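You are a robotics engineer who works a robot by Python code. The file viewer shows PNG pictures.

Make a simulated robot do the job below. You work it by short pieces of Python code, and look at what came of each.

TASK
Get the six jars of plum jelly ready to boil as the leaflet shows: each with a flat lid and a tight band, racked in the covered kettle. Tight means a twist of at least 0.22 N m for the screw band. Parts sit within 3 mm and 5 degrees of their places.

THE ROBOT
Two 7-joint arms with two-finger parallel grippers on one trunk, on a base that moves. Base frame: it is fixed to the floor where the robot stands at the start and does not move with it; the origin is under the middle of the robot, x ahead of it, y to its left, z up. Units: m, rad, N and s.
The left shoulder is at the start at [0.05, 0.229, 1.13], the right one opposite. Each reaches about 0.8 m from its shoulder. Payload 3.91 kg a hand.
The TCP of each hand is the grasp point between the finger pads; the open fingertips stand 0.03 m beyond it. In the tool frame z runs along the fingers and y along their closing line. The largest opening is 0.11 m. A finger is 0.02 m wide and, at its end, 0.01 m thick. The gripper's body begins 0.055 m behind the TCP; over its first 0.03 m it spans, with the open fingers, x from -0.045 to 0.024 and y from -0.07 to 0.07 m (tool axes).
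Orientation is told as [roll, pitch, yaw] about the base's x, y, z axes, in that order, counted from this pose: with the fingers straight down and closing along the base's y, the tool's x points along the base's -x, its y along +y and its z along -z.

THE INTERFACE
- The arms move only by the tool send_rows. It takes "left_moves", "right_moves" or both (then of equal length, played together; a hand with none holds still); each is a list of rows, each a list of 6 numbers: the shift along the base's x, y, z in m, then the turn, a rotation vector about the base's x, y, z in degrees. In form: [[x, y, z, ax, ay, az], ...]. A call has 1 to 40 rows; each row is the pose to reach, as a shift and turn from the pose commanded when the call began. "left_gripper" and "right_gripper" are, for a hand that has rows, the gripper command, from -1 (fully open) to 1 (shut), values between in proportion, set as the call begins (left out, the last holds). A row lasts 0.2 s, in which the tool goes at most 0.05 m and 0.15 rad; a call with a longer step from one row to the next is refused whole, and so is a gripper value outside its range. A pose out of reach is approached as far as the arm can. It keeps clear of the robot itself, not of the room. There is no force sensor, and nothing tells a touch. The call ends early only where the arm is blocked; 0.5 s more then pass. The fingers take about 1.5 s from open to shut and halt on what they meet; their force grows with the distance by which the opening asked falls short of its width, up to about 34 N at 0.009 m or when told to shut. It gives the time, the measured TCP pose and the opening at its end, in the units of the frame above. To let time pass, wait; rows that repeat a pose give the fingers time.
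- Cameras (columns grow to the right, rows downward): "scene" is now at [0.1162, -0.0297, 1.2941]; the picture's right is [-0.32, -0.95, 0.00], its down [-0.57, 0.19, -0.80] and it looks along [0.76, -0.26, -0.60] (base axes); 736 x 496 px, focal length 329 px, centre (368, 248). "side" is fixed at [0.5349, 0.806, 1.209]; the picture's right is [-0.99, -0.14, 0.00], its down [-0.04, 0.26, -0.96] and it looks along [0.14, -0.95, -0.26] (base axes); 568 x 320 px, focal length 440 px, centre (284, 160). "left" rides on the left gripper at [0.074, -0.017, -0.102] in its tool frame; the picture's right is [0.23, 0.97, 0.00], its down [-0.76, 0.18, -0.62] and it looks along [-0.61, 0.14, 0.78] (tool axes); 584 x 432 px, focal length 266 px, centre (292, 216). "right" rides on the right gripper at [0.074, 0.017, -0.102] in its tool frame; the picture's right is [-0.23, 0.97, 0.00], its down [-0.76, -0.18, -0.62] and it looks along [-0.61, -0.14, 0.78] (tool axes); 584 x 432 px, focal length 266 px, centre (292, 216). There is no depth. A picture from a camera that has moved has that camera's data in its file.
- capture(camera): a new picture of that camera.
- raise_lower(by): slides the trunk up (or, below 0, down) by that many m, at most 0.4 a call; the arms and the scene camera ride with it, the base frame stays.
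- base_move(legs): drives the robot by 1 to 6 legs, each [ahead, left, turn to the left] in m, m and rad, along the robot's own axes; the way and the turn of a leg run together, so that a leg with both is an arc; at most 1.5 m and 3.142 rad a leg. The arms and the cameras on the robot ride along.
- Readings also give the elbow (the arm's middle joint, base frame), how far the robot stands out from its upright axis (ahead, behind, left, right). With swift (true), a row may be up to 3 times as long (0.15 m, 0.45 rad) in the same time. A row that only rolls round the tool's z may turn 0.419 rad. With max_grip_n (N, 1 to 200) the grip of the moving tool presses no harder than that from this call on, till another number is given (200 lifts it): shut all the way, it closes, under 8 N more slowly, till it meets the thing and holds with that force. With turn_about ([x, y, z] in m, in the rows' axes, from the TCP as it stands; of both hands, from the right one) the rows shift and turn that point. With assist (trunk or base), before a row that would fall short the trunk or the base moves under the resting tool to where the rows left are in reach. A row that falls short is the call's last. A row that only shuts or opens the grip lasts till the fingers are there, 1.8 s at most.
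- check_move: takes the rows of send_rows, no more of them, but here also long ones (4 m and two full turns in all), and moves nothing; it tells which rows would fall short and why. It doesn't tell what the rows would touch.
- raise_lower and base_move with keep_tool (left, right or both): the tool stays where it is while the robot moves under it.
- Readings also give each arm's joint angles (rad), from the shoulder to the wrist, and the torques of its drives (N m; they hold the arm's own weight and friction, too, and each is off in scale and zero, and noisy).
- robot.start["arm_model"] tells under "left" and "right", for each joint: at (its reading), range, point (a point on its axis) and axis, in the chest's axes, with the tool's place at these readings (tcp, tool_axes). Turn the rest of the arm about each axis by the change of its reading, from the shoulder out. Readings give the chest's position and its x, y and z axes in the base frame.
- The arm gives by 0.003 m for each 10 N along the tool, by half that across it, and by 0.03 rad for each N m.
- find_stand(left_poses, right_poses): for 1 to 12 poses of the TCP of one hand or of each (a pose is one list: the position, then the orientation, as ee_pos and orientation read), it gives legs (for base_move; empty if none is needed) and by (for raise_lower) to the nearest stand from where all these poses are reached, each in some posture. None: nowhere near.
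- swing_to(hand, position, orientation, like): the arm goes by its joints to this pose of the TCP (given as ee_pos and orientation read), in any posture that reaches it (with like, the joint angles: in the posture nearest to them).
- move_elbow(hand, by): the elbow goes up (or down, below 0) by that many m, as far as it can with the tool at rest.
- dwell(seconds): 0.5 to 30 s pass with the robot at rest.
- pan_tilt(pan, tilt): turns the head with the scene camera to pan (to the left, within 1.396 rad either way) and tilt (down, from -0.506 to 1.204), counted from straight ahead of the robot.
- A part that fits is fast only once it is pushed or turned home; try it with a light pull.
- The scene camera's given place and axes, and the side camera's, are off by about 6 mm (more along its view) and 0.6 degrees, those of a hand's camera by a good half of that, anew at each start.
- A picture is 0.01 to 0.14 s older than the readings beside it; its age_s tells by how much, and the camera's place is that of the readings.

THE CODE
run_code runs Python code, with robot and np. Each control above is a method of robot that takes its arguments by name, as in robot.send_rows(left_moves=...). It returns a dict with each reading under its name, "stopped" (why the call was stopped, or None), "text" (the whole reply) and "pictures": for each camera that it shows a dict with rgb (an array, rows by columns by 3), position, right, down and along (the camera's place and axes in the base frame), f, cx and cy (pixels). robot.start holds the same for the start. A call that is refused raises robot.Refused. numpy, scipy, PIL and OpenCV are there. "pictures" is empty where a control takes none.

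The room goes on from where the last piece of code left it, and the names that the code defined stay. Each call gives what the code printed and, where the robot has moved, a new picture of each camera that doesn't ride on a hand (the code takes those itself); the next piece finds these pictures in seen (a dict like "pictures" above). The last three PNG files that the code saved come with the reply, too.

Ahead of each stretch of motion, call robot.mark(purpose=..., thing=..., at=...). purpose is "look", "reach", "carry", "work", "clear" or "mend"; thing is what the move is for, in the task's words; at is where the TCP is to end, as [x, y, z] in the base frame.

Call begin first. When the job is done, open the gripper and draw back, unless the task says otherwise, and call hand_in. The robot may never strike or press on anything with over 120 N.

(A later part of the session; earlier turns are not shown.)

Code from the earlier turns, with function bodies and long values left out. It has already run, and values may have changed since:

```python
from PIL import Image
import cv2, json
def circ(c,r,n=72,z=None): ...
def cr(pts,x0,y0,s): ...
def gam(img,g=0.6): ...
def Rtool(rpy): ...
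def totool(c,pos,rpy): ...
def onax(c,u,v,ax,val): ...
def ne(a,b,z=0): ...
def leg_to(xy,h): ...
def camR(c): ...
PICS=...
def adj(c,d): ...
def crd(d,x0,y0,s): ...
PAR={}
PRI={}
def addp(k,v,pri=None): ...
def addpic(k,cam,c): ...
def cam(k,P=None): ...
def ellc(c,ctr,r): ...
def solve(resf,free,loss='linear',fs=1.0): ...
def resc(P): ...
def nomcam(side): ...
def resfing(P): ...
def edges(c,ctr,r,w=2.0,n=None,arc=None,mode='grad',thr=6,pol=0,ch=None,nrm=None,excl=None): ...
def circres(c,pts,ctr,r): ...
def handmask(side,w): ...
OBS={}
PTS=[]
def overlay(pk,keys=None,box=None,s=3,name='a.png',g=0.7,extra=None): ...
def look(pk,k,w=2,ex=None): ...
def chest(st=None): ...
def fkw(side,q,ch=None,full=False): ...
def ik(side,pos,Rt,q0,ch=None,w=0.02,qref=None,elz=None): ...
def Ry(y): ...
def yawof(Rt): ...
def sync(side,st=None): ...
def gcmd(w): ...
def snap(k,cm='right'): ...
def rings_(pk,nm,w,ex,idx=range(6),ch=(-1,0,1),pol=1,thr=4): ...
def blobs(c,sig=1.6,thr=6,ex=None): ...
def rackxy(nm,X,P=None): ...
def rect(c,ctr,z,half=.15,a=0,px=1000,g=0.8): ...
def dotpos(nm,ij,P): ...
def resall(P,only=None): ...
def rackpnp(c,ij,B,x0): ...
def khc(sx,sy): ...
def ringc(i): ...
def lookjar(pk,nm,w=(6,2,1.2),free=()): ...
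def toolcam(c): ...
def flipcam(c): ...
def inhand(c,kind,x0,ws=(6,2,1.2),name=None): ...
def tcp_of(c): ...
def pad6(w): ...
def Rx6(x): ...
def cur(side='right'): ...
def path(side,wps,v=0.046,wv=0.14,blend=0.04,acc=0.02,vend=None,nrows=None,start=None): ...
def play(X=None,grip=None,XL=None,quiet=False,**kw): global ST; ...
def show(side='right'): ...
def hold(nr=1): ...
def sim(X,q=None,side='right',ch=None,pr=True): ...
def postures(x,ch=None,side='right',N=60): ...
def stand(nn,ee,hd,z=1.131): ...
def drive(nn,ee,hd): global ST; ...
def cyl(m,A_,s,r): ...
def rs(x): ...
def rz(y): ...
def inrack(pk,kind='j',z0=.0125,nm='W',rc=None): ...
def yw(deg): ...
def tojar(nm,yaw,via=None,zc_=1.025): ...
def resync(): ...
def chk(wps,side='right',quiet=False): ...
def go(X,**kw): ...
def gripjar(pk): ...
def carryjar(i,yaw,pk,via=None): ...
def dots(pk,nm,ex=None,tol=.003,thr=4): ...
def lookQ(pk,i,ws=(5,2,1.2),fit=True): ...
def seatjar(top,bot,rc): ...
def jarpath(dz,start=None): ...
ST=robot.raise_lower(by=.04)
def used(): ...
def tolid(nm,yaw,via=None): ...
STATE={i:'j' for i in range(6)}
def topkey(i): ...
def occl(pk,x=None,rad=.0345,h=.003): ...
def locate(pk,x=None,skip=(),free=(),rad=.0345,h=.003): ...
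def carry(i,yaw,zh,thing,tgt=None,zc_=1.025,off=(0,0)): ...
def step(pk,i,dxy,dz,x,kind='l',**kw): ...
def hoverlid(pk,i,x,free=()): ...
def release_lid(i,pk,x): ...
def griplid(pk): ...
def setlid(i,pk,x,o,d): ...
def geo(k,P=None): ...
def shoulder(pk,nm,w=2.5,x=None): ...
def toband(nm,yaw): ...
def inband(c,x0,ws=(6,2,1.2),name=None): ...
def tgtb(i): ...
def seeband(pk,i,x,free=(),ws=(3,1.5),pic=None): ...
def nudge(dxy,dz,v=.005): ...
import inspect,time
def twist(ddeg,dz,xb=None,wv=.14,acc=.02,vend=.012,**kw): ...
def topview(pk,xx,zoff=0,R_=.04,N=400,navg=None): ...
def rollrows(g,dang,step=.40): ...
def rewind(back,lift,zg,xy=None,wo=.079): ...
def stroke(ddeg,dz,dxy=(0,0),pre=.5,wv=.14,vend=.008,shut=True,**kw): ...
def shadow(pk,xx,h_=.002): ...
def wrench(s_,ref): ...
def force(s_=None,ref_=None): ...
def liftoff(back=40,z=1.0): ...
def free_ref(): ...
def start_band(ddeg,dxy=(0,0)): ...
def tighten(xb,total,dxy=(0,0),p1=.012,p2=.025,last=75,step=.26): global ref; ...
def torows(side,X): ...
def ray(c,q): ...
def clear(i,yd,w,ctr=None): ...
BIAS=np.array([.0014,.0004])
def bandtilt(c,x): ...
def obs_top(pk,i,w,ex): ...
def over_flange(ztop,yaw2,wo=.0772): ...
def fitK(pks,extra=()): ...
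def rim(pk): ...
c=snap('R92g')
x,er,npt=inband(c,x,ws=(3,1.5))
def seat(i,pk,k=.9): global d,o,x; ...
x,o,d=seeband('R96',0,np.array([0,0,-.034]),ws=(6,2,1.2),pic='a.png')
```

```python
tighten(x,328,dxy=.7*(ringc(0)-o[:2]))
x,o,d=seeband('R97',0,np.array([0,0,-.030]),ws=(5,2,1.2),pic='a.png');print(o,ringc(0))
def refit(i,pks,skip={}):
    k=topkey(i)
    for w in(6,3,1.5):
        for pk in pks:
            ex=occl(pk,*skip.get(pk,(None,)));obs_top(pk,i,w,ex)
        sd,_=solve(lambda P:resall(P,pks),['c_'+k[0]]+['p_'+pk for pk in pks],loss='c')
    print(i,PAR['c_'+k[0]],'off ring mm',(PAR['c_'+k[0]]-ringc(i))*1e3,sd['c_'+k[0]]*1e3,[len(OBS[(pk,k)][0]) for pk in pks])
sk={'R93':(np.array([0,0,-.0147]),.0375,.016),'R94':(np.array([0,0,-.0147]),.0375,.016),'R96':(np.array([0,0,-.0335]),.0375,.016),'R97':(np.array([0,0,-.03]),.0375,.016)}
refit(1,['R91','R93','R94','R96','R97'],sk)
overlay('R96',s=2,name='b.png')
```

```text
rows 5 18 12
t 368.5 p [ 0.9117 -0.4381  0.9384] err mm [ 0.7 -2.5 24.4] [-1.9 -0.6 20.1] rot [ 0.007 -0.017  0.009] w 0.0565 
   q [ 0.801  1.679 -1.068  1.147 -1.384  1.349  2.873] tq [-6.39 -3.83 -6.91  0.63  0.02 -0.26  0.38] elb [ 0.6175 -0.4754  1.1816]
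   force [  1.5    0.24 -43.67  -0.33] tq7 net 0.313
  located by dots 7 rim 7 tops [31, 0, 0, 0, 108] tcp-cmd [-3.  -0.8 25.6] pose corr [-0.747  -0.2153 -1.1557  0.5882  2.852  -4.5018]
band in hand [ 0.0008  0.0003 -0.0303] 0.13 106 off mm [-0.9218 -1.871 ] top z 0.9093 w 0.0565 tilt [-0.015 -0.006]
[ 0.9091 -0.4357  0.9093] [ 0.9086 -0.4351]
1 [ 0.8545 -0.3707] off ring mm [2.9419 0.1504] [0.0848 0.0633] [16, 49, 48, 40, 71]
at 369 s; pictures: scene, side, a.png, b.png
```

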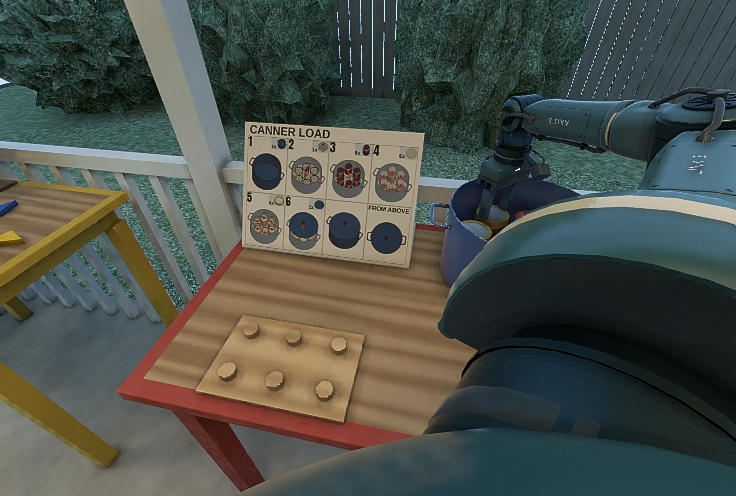

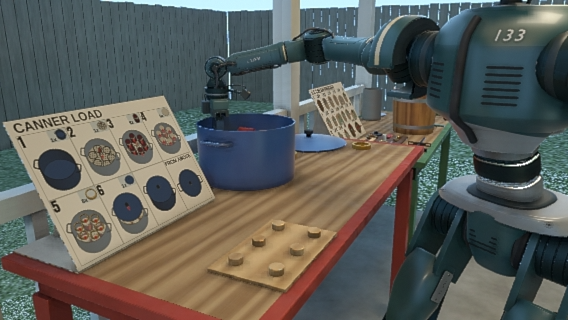

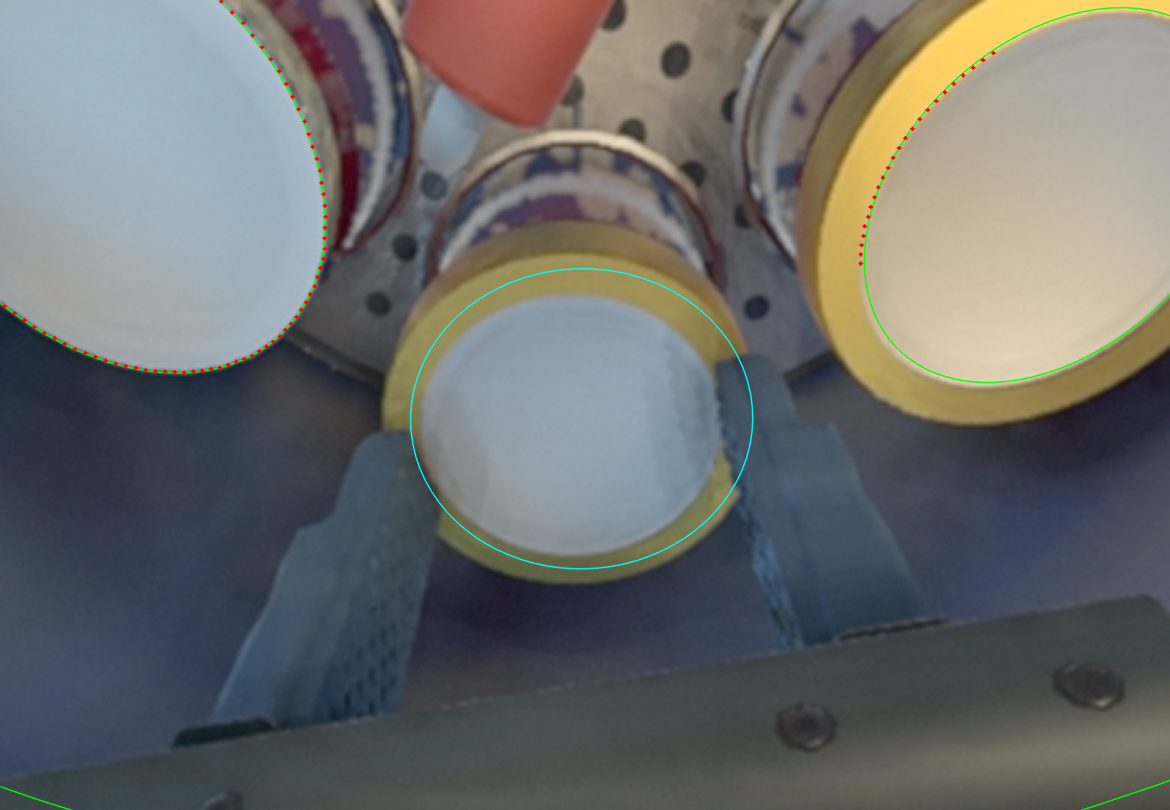

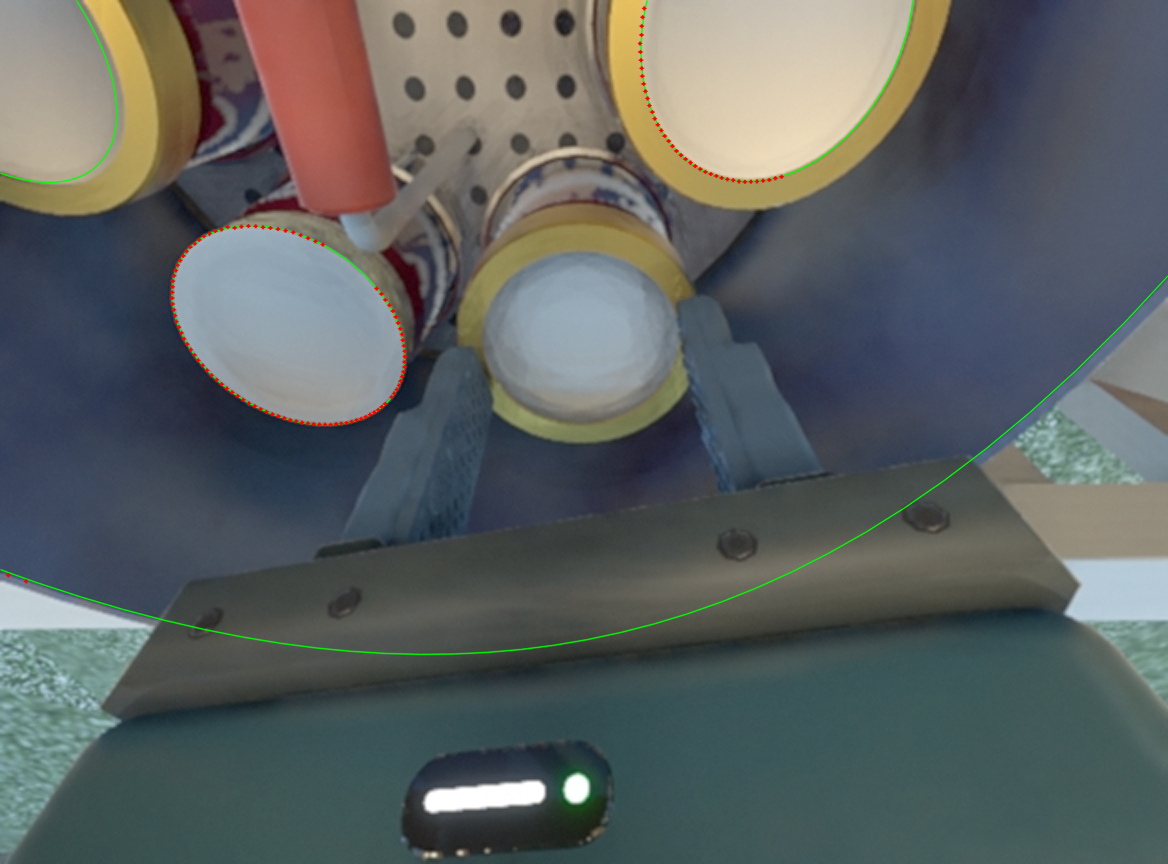

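```python
g=cur();X=np.tile(g,(6,1));X[:,2]-=.005*np.array([.4,.8,1,1,1,1]);X[:,3]-=np.radians(5.3)*np.array([0,.1,.35,.65,.9,1])
go(X);force()
x,o,d=seeband('R98',0,x,ws=(3,1.2));print(o,ringc(0))
```

```text
t 369.9 p [ 0.9119 -0.4382  0.9383] err mm [ 0.9 -2.6 29.3] [-2.  -0.9 24.7] rot [ 0.005 -0.02   0.007] w 0.0565 
   q [ 0.796  1.676 -1.065  1.14  -1.382  1.346  2.96 ] tq [-8.6  -6.21 -9.02  0.73 -0.23 -0.86  0.45] elb [ 0.6183 -0.4742  1.1832]
   force [  4.98  -0.56 -53.19  -0.4 ] tq7 net 0.383
  located by dots 2 rim 0 tops [68, 0, 0, 0, 120] tcp-cmd [-2.  -1.  29.8] pose corr [ 1.0588 -1.6897 -1.1298  0.5108 -2.0009  0.849 ]
band in hand [ 0.0009  0.0003 -0.0305] 0.15 106 off mm [ 0.3063 -2.1771] top z 0.9084 w 0.0565 tilt [-0.02  -0.003]
[ 0.9103 -0.436   0.9084] [ 0.9086 -0.4351]
at 370 s; pictures: scene, side
```

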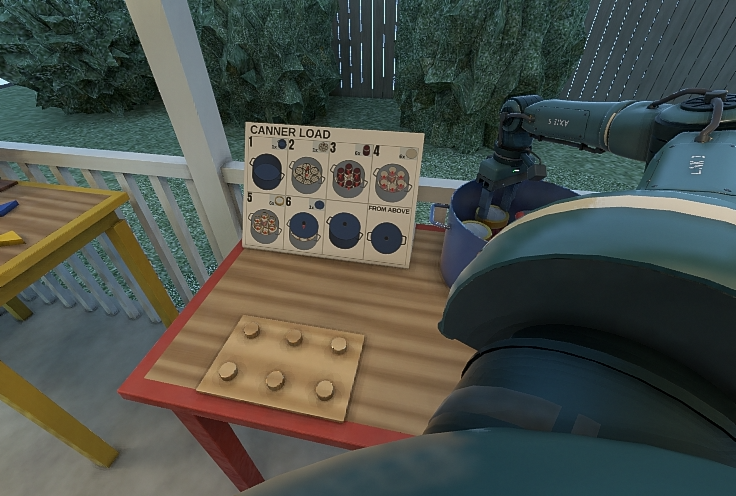

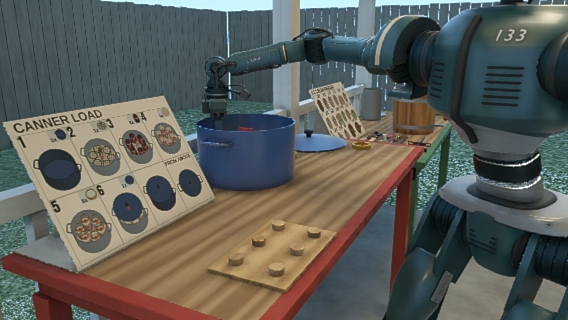

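```python
STATE[0]='b';addp('c_B0',np.array([.9103,-.4358]))
liftoff(back=20,z=1.0);c=snap('R99');locate('R99',skip=(0,));refit(0,['R99']);locate('R99');overlay('R99',s=2,name='b.png')
print(PAR['R_ring'],PAR['h_ring'],PAR['r_ring'],PAR['a_X'],PAR['z_X'],PAR['z_B'],[k for k in PAR if not k.startswith('p_')])
```

```text
located by dots 9 rim 37 tops [54, 0, 0, 0, 74] tcp-cmd [-0.7 -0.6  0.7] pose corr [-0.6698  0.2731 -1.7074  1.6326  0.3774 -0.2354]
0 [ 0.9101 -0.4362] off ring mm [ 1.4648 -1.0416] [0.1403 0.1543] [48]
  located by dots 8 rim 49 tops [48, 55, 0, 0, 0, 74] tcp-cmd [-0.6 -0.6  0.5] pose corr [-0.7247  0.2574 -1.5145  1.9458  0.4554 -0.1383]
[0.086] [0.0314] [0.0375] [-0.3202] [0.8076] [0.9093] ['m_scene', 'm_side', 'm_left', 'm_right', 'z_j', 'z_l', 'z_b', 'r_j', 'r_l', 'r_b', 'c_jF', 'c_j2', 'c_j3', 'c_j4', 'c_jL', 'c_lA', 'c_lB', 'c_lC', 'c_lD', 'c_lE', 'c_lF', 'c_b1', 'c_b2', 'c_b3', 'c_b4', 'c_b5', 'c_b6', 'f_x', 'f_z', 'f_y', 'r_ji', 'r_bi', 'c_K', 'z_K', 'r_K', 'c_T', 'z_T', 'r_T', 'a_T', 'R_ring', 'h_ring', 'r_ring', 'pitch', 'c_U', 'z_U', 'a_U', 'a_K', 'kh', 'c_V', 'z_V', 'a_V', 'r_Ki', 'c_W', 'z_W', 'a_W', 'c_j6', 'c_b6old', 'z_Q', 'c_Q1', 'c_Q2', 'c_Q4', 'c_Q0', 'c_Q3', 'c_Q5', 'c_X', 'a_X', 'z_X', 'z_N', 'z_B', 'c_N3', 'c_N1', 'c_N4', 'c_N0', 'c_N5', 'c_N2', 'z_S', 'r_S', 'c_Q5b', 'c_B4', 'c_B1', 'c_B2', 'c_B0']
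at 372 s; pictures: scene, side, b.png
```

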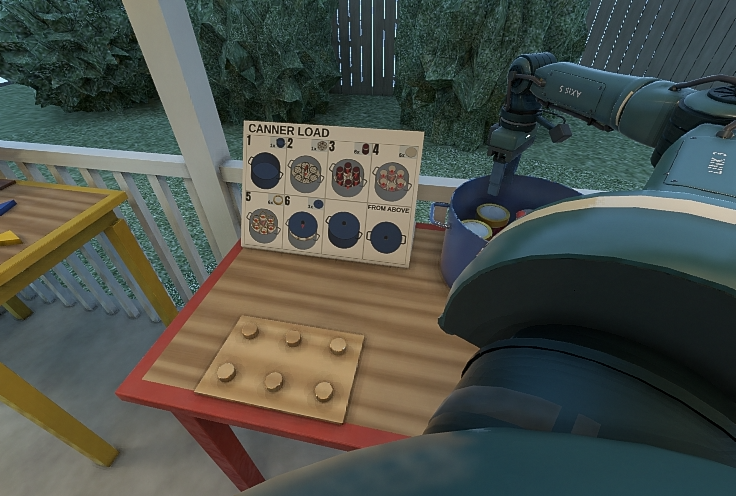

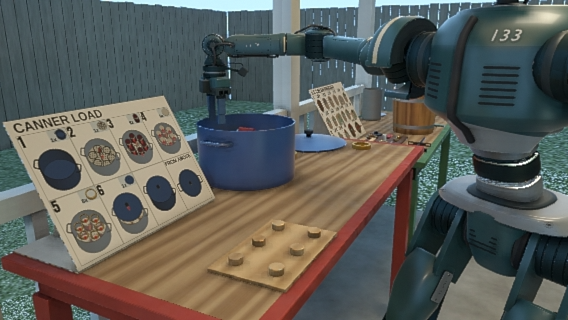

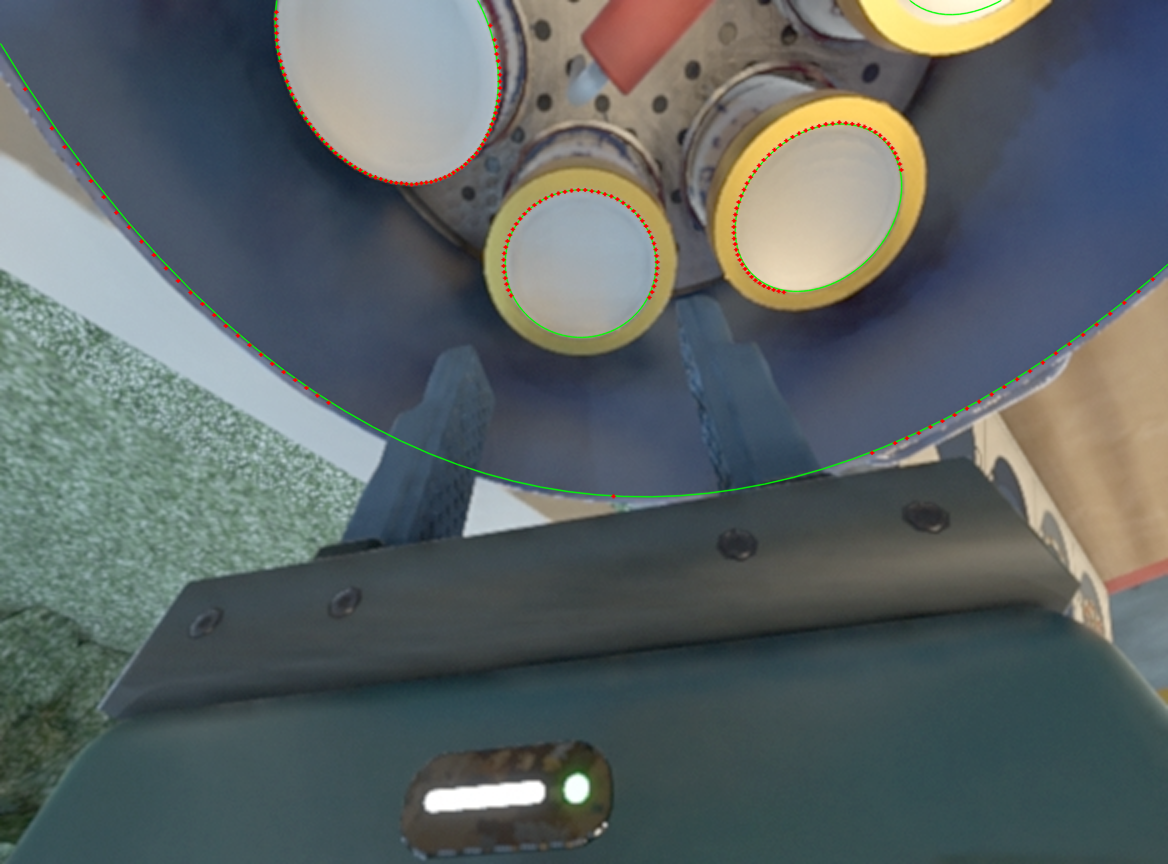

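```python
def obs_band(pk,i,w,ex):
    c=cam(pk);out=0
    for ty,da,ha in(('bi',0,2.0),('b',np.pi,1.3)):
        k=('B%d'%i,ty);ctr,r_=geo(k)
        if (np.array(ctr)-c['position'])@c['along']<.05: continue
        u=np.array(c['position'])[:2]-np.array(ctr)[:2]
        pts=edges(c,ctr,r_,w,pol=0,ch=(1,0,-1),excl=ex,thr=4,arc=(np.arctan2(u[1],u[0])+da,ha))
        if len(pts)<12: pts=pts[:0]
        OBS[(pk,k)]=(pts,.3*max(1,np.sqrt(len(pts)/8)));out+=len(pts)
    return out
def held(pk,z): return (np.array([0,0,z]),.0378,.016)
SK={'R78':held(0,-.0148),'R79':held(0,-.015),'R80':held(0,-.0148),'R82':held(0,-.0337),'R83':held(0,-.0304),'R85':held(0,-.0189),'R86':held(0,-.0189),'R87':held(0,-.0189),'R88':held(0,-.0187),'R89':held(0,-.0337),'R90':held(0,-.03),'R91':(None,),'R93':held(0,-.0147),'R94':held(0,-.0147),'R96':held(0,-.0335),'R97':held(0,-.0303),'R99':(None,)}
SINCE={4:77,1:84,2:91,0:99}
def bundle(pks,extra=('z_B',),ws=(4,1.5)):
    for pk in pks: PRI['p_'+pk]=(np.zeros(6),np.array([.001]*3+[.003]*3))
    for w in ws:
        for pk in pks:
            ex=occl(pk,*SK[pk]);dots(pk,'X',ex);rim(pk)
            for i,s0 in SINCE.items():
                if int(pk[1:].rstrip('abcg'))>=s0: obs_band(pk,i,w,ex)
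        sd,rr=solve(lambda P:resall(P,pks),['c_B%d'%i for i in SINCE]+list(extra)+['p_'+pk for pk in pks],loss='c')
    print('median res',np.median(np.abs(rr)).round(2),[(k,PAR[k]) for k in extra])
    for i in sorted(SINCE):
        rc=np.array(geo((('X',i),'ring'))[0][:2]);print(i,PAR['c_B%d'%i],'off ring mm',(PAR['c_B%d'%i]-rc)*1e3,round(np.linalg.norm(PAR['c_B%d'%i]-rc)*1e3,2),sd['c_B%d'%i]*1e3)
t0=time.time();bundle(['R78','R82','R86','R88','R89','R90','R91','R93','R96','R97','R99']);print(time.time()-t0)
rings=[circ(*geo((('X',i),'ring'))) for i in range(6)]
overlay('R99',box=(220,0,500,200),s=5,name='b.png',extra=rings);overlay('R91',box=(100,0,380,220),s=5,name='a.png',extra=rings)
```

```text
median res 0.31 [('z_B', array([0.9083]))]
0 [ 0.9102 -0.436 ] off ring mm [ 1.4387 -0.8601] 1.68 [0.1276 0.1405]
1 [ 0.8536 -0.3708] off ring mm [1.9741 0.1564] 1.98 [0.0733 0.0573]
2 [ 0.7693 -0.3878] off ring mm [1.9581 0.4586] 2.01 [0.0944 0.0839]
4 [ 0.7979 -0.5342] off ring mm [0.4593 0.0121] 0.46 [0.0625 0.0824]
103.78916549682617
at 372 s; pictures: b.png, a.png
```

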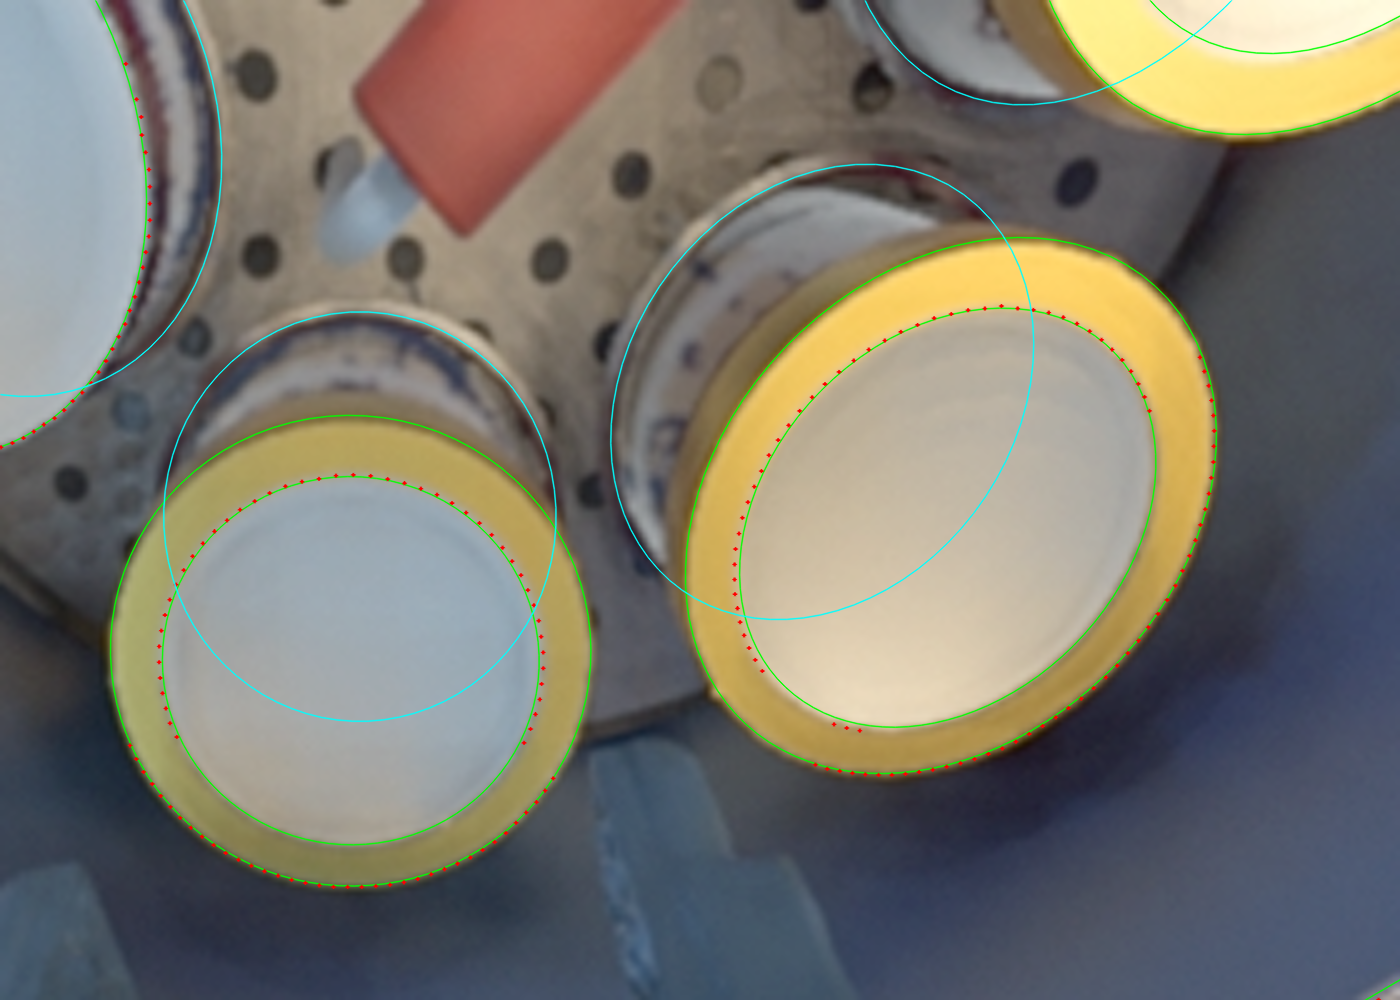

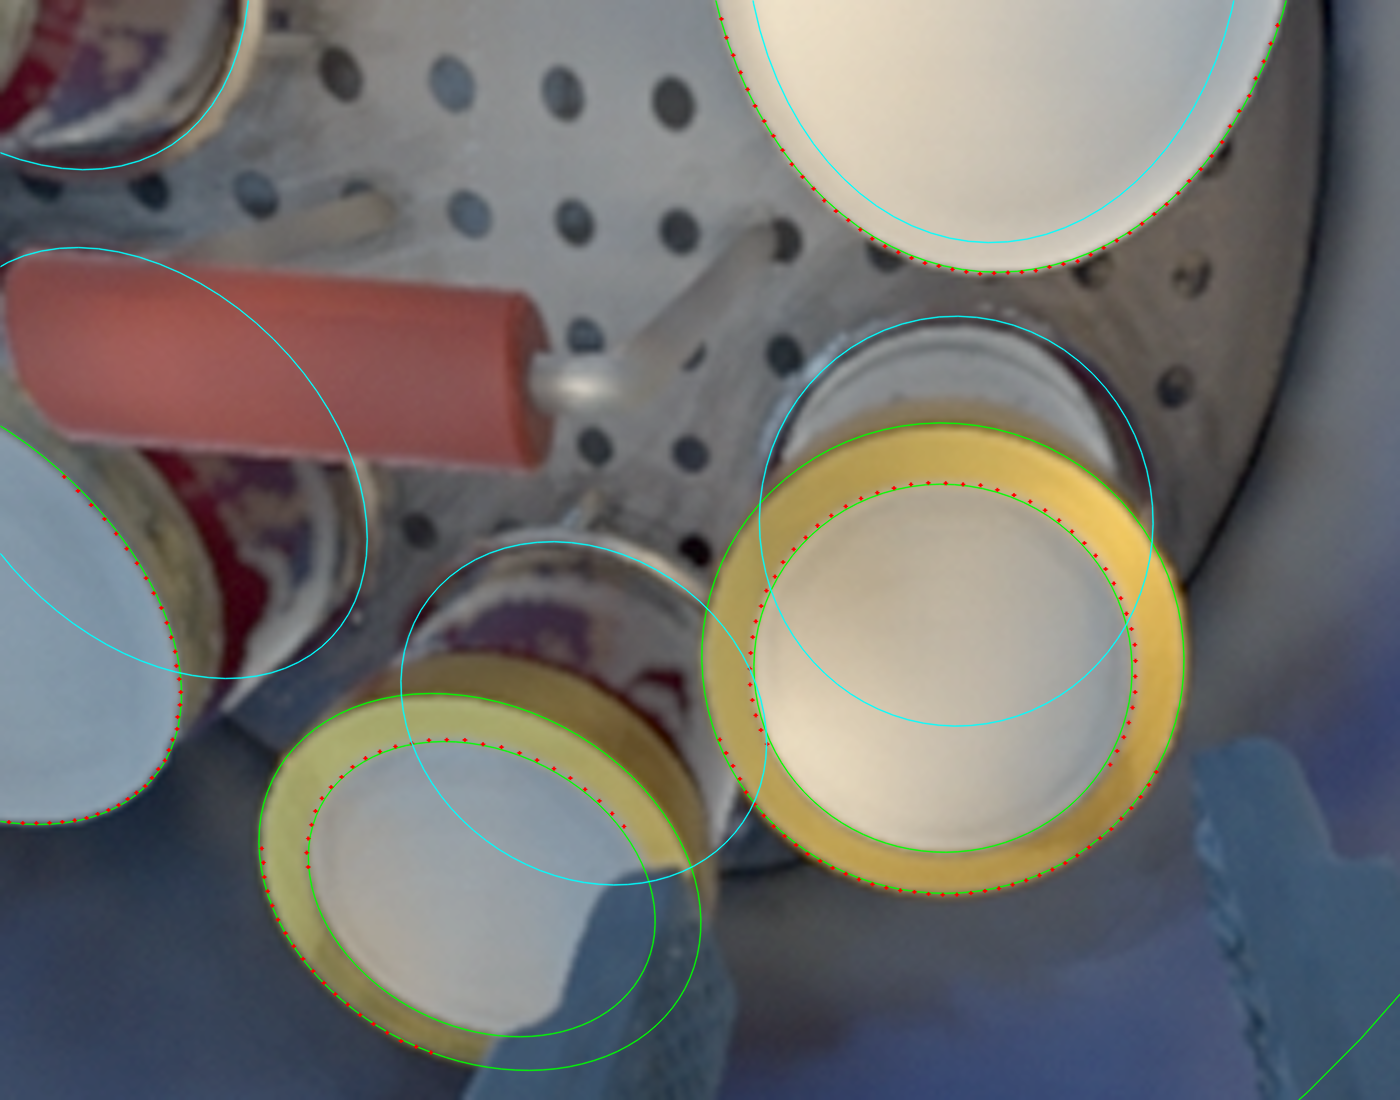

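```python
print(PAR['kh'],PAR['a_K'],PAR['c_b5'],PAR['c_b6'],PAR['z_b'])
Rr=rz(PAR['a_K'][0])[:2,:2]
print('b5 in kettle frame',(PAR['c_b5']-PAR['c_K'])@Rr)
for pk,fn,uv,sg in PTS[:40]:
    try: print(pk,np.round(fn(PAR),4),uv)
    except Exception as ex: print(ex)
c=seen['side'];Image.fromarray(cv2.resize(gam(c['rgb'],.7)[20:200,150:400],None,fx=5,fy=5,interpolation=cv2.INTER_CUBIC)).save('a.png')
ims=[gam(PICS[k][1]['rgb'],.75) for k in('R65','R68','R69','R75')]
Image.fromarray(np.vstack([np.hstack(ims[:2]),np.hstack(ims[2:])])).save('b.png')
```

```text
[0.0321 0.1787 0.9405] [-0.3245] [ 0.7374 -0.6935] [ 0.4776 -0.8663] [0.8151]
b5 in kettle frame [-0.0077 -0.2563]
S2 [ 0.9137 -0.2939  0.9405] [326.6667 195.    ]
S2 [ 0.853  -0.2735  0.9405] [324.1667 210.    ]
S2 [ 0.7998 -0.6327  0.9405] [485.8333 192.1667]
S2 [ 0.739  -0.6122  0.9405] [494.6667 207.    ]
R5 [ 0.853  -0.2735  0.9405] [472.6667  14.    ]
R5 [ 0.9137 -0.2939  0.9405] [466.      89.3333]
R5 [ 0.739  -0.6122  0.9405] [124.3333 106.6667]
at 372 s; pictures: a.png, b.png
```

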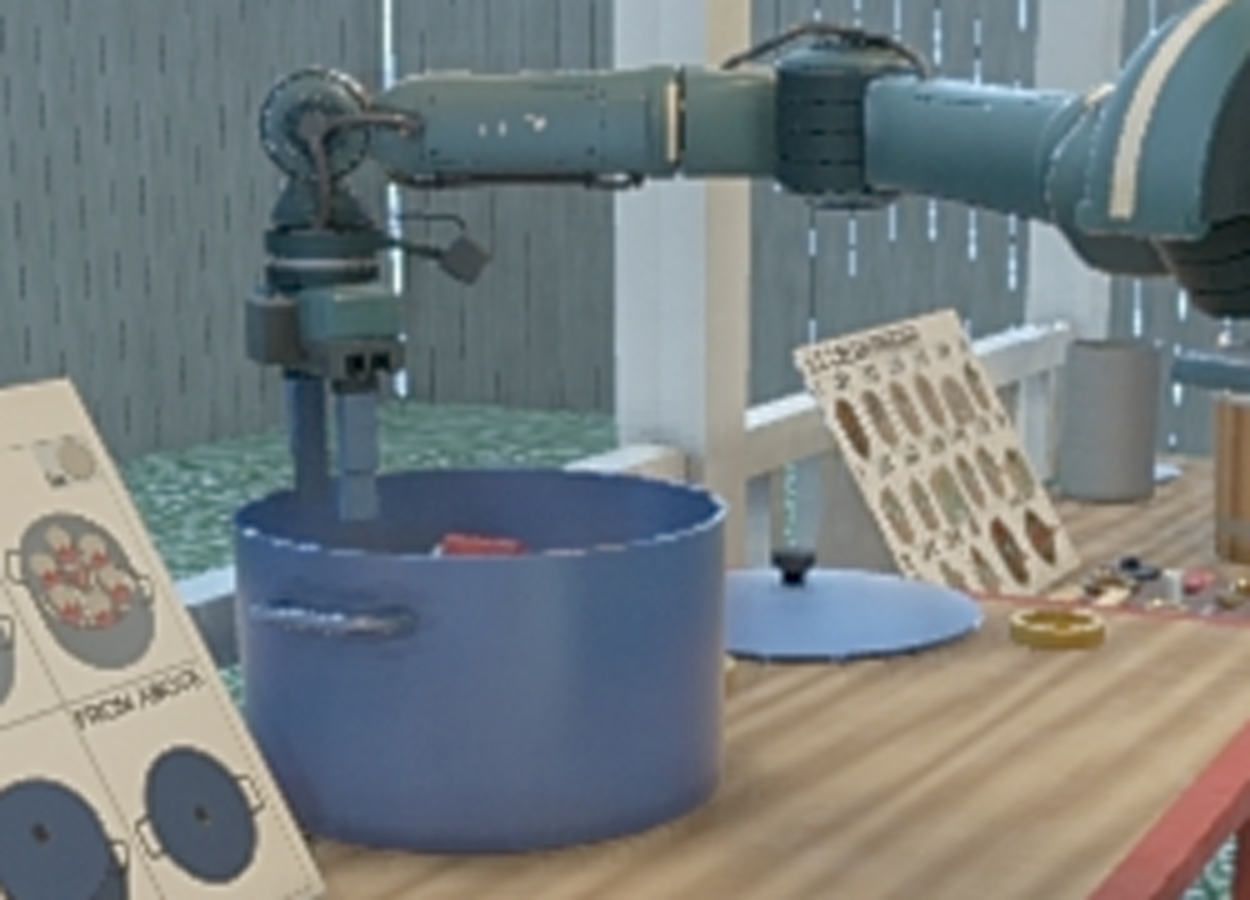

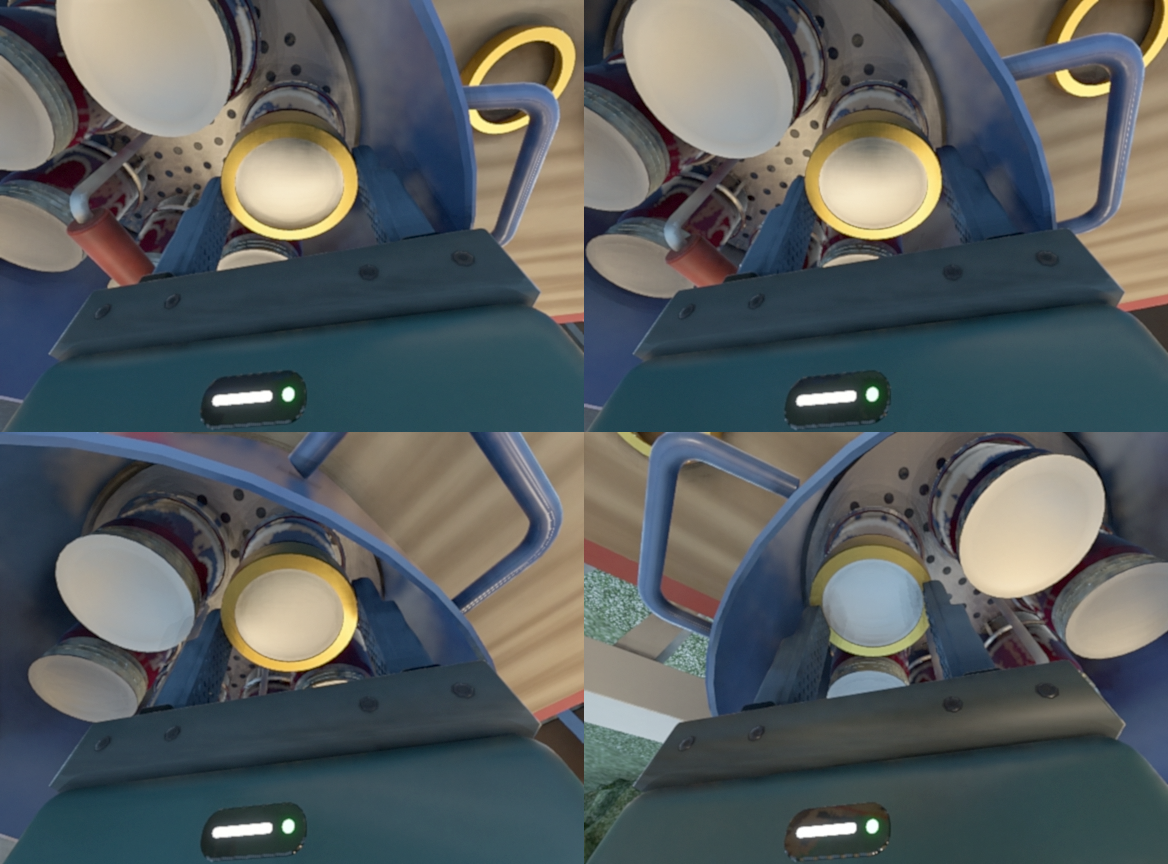

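```python
PAR['r_bi'][0]=.0285
X=toband('b5',yw(-270));print(len(X));sim(X);print(np.round(X[:,:4],3)[-14:]);go(X,grip=gcmd(.084))
c=snap('R100');x,er,npt=inband(c,np.array([0,0,-.016]),name='a.png');print(x,er,npt)
```

```text
17
q [ 1.612   2.0242 -2.2264  0.841  -1.1411  1.1106  1.3312] err 0.0 min elbow z 1.147 elb [ 0.5163 -0.5331  1.1469]
[[ 0.852 -0.524  1.007 -5.445]
 [ 0.828 -0.559  1.01  -5.391]
 [ 0.804 -0.595  1.013 -5.337]
 [ 0.78  -0.63   1.016 -5.282]
 [ 0.756 -0.666  1.017 -5.226]
 [ 0.742 -0.687  0.989 -5.161]
 [ 0.74  -0.689  0.953 -5.117]
 [ 0.739 -0.691  0.921 -5.078]
 [ 0.738 -0.693  0.894 -5.049]
 [ 0.737 -0.693  0.872 -5.036]
 [ 0.737 -0.693  0.855 -5.034]
 [ 0.737 -0.693  0.842 -5.034]
 [ 0.737 -0.693  0.834 -5.034]
 [ 0.737 -0.693  0.831 -5.034]]
t 375.6 p [ 0.7402 -0.6938  0.8303] err mm [ 2.8 -0.3 -0.9] [ 2.1 -1.1 -1.1] rot [ 0.003 -0.004  0.001] w 0.0836 
   q [ 1.606  1.998 -2.265  0.81  -1.082  1.096  1.304] tq [-3.86 -0.51  2.46 -3.15 -0.03 -0.07  0.02] elb [ 0.5211 -0.528   1.1483]
[ 0.0008  0.0014 -0.0151] 0.17 148
at 376 s; pictures: scene, side, a.png
```

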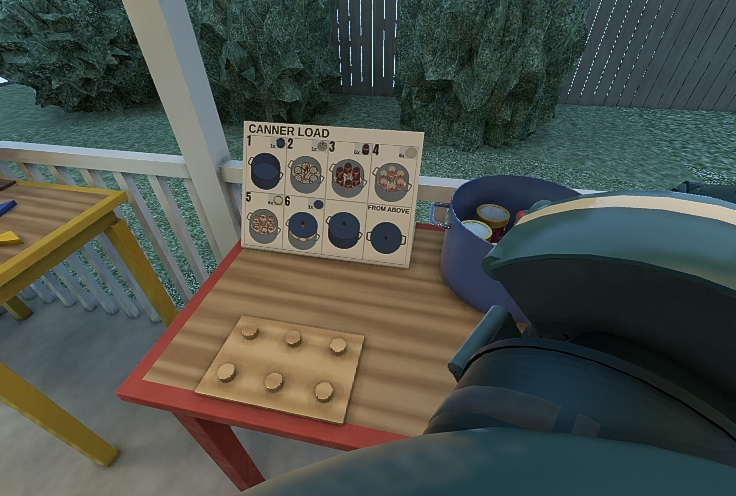

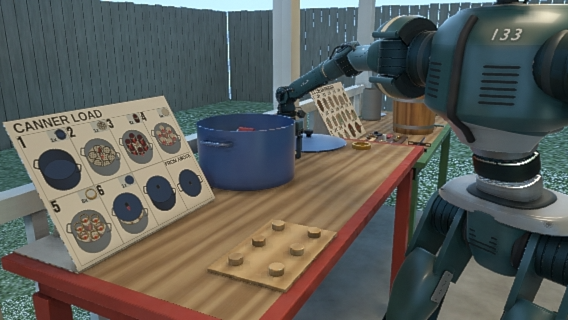

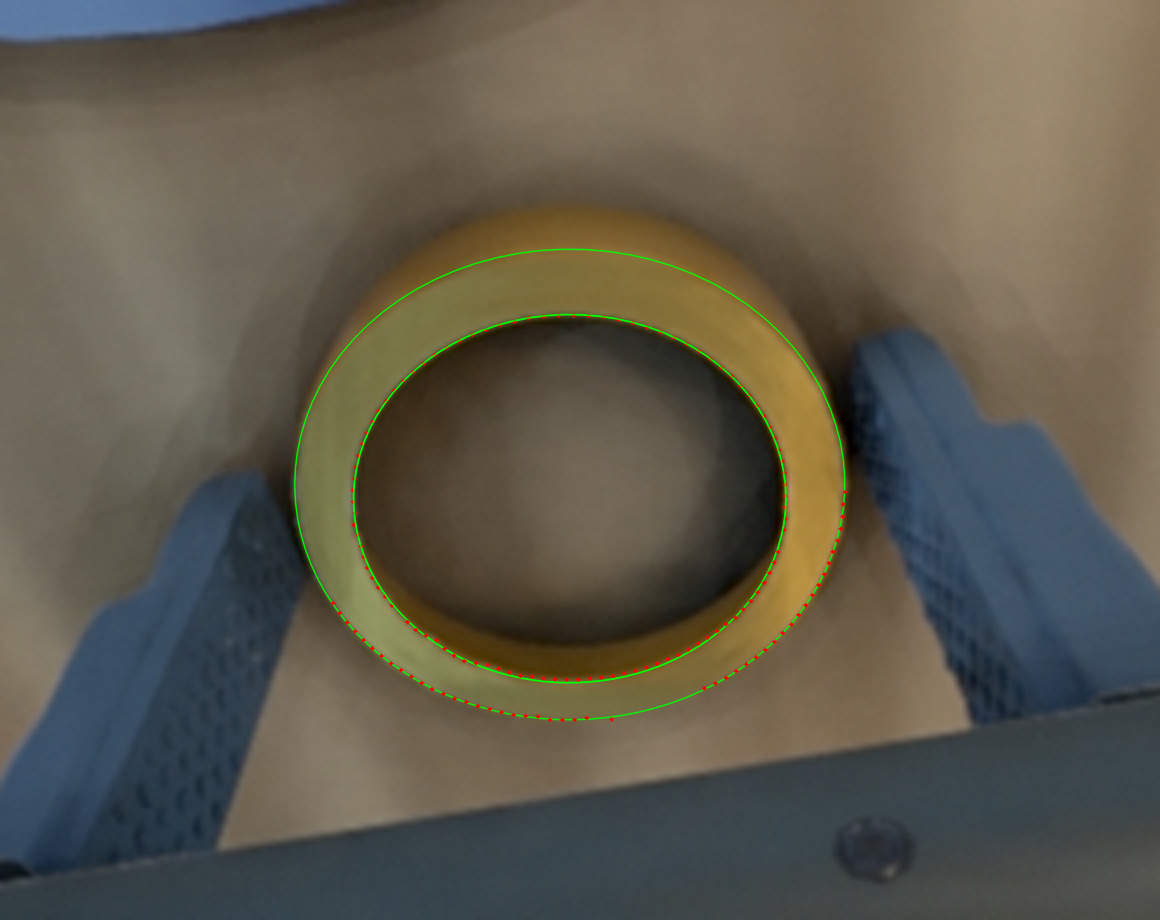

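```python
for yd in range(-150,-281,-10): print(yd,clear(5,yd,.0715),clear(5,yd,.0772))
print(tgtb(5)-ringc(5),PAR['c_N5']-PAR['c_Q5b'])
go(hold(1),grip=1,max_grip_n=200,quiet=True);print(ST['right_width'])
c=snap('R100g');x,er,npt=inband(c,x,ws=(4,1.5));print(x,er,npt)
carry(5,yw(-163),.9405,'screw band',tgt=tgtb(5)+BIAS*.6,off=x)
ref=np.array(ST['right_joint torques'])
x,o,d=seeband('R101',5,x,ws=(7,3,1.2),pic='a.png')
```

```text
-150 [8.7 1.1 8.8 7.7] [ 6.1 -1.7  7.4  6. ]
-160 [11.   6.2 16.1  3.5] [ 8.4  6.2 15.1  1.1]
-170 [14.1 15.1 24.2  2.1] [11.8 15.7 23.7 -0.7]
-180 [18.2 23.8 32.8  3.2] [16.  23.2 32.8  0.3]
-190 [23.1 29.7 39.2  2.3] [21.2 29.8 39.7 -0.5]
-200 [28.9 36.1 45.7  2.8] [27.2 36.8 46.7  0.2]
-210 [35.5 42.6 52.1  6.2] [34.  43.7 53.5  4.3]
-220 [29.9 48.9 54.5  2.5] [28.3 50.4 56.3 -0. ]
-230 [24.  55.  48.4  1.7] [22.1 56.8 49.8 -1.1]
-240 [18.9 48.9 42.   2.7] [16.8 50.4 43.1 -0.2]
-250 [14.7 42.5 35.5  1.6] [12.4 43.6 36.1 -1.2]
-260 [11.4 36.  29.2  2.7] [ 8.9 36.7 29.2  0.3]
-270 [ 9.  29.7 22.2  6.6] [ 6.4 29.8 22.2  4.9]
-280 [ 7.6 23.7 13.5 12.7] [ 4.9 23.1 13.1 11.7]
[-0.0004  0.0002] [-0.001  -0.0012]
0.0711
[ 0.0012 -0.0002 -0.0151] 0.16 137
rows 22
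t 381.5 p [ 0.8822 -0.5148  0.9388] err mm [-0.9  1.7 -1.7] [-0.9  1.4 -1.6] rot [ 0.001 -0.001  0.004] w 0.071 
   q [ 1.014  1.799 -1.354  1.098 -1.307  1.337  0.021] tq [ 1.44  8.51  4.51 -1.75 -0.01 -0.08  0.09] elb [ 0.589  -0.4941  1.1901]
  located by dots 6 rim 0 tops [65, 35, 0, 0, 0] tcp-cmd [-2.3  1.9 -2.1] pose corr [ 0.0495  0.8979  1.1661 -0.2345  0.7044 -2.1342]
band in hand [ 0.0005  0.0001 -0.0156] 0.1 140 off mm [-0.7638  1.8737] top z 0.9228 w 0.071 tilt [-0.004 -0.001]
at 382 s; pictures: scene, side, a.png
```

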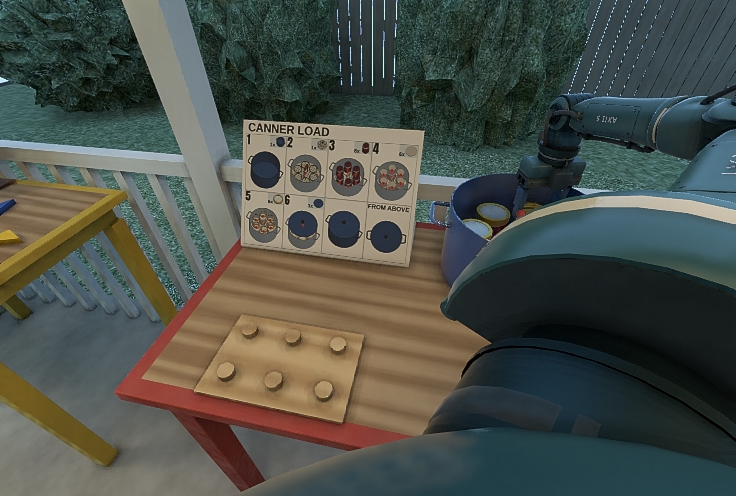

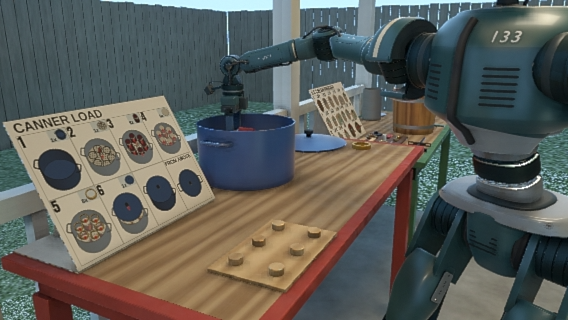

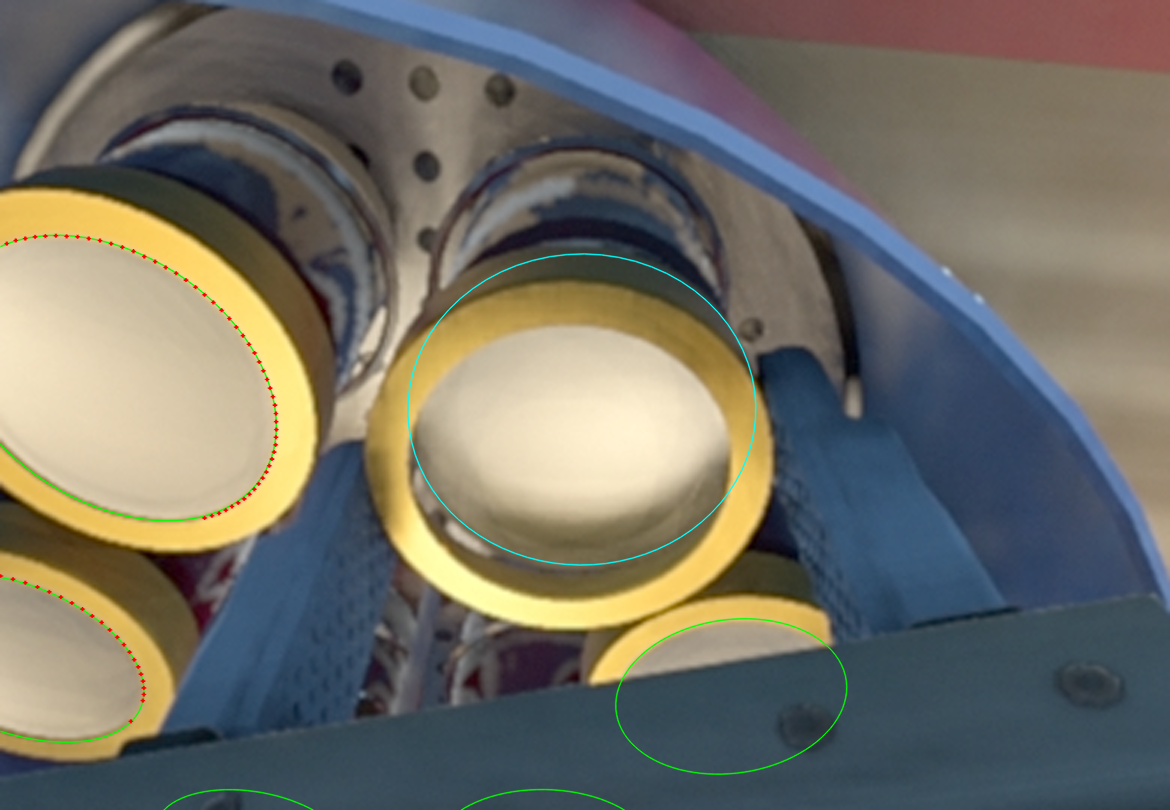

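```python
def seat(i,pk,k=.9):
    global x,o,d
    g=cur();a=g.copy();a[:2]-=d*k;a[2]-=max(0,o[2]-.924);b=a.copy();b[2]=.9149-x[2]-.003
    X1=path('right',[a],v=.003,acc=.003,vend=.003);X2=path('right',[b],v=.0045,acc=.002,vend=.003,start=a)
    go(np.vstack([X1,X2]));force()
    x,o,d=seeband(pk,i,x)
    assert .9125<o[2]<.9168,'band not down on the thread'
seat(5,'R102')
robot.mark(purpose='work',thing='screw band',at=[float(tgtb(5)[0]),float(tgtb(5)[1]),.939])
start_band(-108)
x,o,d=seeband('R103',5,x);print(o,ringc(5))
assert ST['right_width']>.0695 and o[2]<.9158
over_flange(.9137,yw(-2))
x,o,d=seeband('R104',5,np.array([0,0,-.034]),ws=(6,2,1.2),pic='a.png');print(o,ringc(5),ST["right joints allow a turn about the tool's z of"])
```

```text
t 383.4 p [ 0.8841 -0.519   0.9362] err mm [ 0.4 -0.9  8.7] [-0.3 -0.3  7.7] rot [ 0.022 -0.006  0.001] w 0.071 
   q [ 1.014  1.784 -1.367  1.054 -1.276  1.332 -0.014] tq [-2.12  3.21 -0.06 -0.59 -0.62  0.07  0.13] elb [ 0.5946 -0.4958  1.1881]
   force [ -0.62  -2.31 -18.62  -0.02] tq7 net 0.063
  located by dots 3 rim 0 tops [57, 28, 0, 0, 0] tcp-cmd [-1.3  0.8  8.7] pose corr [ 0.2716  0.7656  1.7523 -0.3547  0.8739 -1.797 ]
band in hand [-0.0017  0.0003 -0.0116] 0.52 117 off mm [ 3.1256 -0.9562] top z 0.9246 w 0.071 tilt [-0.007 -0.021]
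Traceback (most recent call last):
  File "code131", line 8, in <module>
    seat(5,'R102')
    ~~~~^^^^^^^^^^
  File "code131", line 7, in seat
    assert .9125<o[2]<.9168,'band not down on the thread'
           ^^^^^^^^^^^^^^^^
AssertionError: band not down on the thread
at 383 s; pictures: scene, side
```

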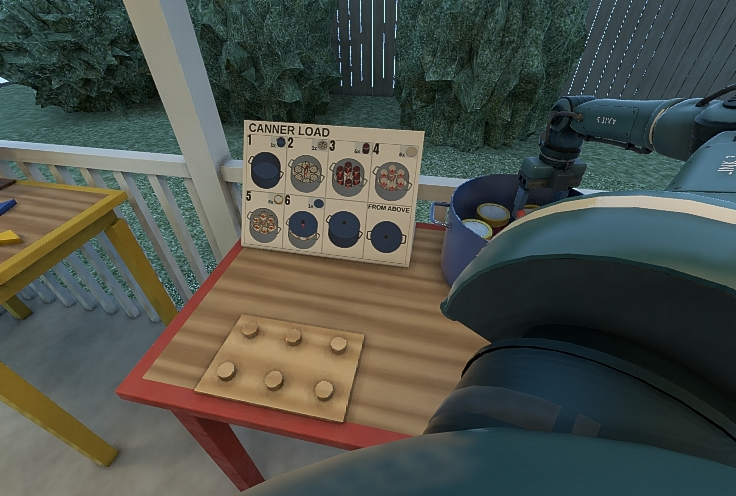

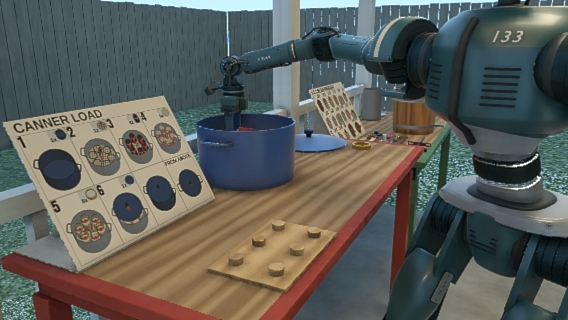

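```python
c=PICS['R102'][1];print(bandtilt(c,x))
overlay('R102',box=(100,30,490,300),s=3,name='a.png',extra=[circ([*PAR['c_N5'],.9064],.0333)])
ims=[cv2.resize(gam(PICS[k][1]['rgb'],.75)[70:260,180:400],None,fx=4,fy=4,interpolation=cv2.INTER_CUBIC) for k in('R101','R102')]
Image.fromarray(np.hstack(ims)).save('b.png')
```

```text
(array([  0. ,   0.2, -14.8]), array([-1.2, -3.9]), 0.1, 149)
at 383 s; pictures: a.png, b.png
```

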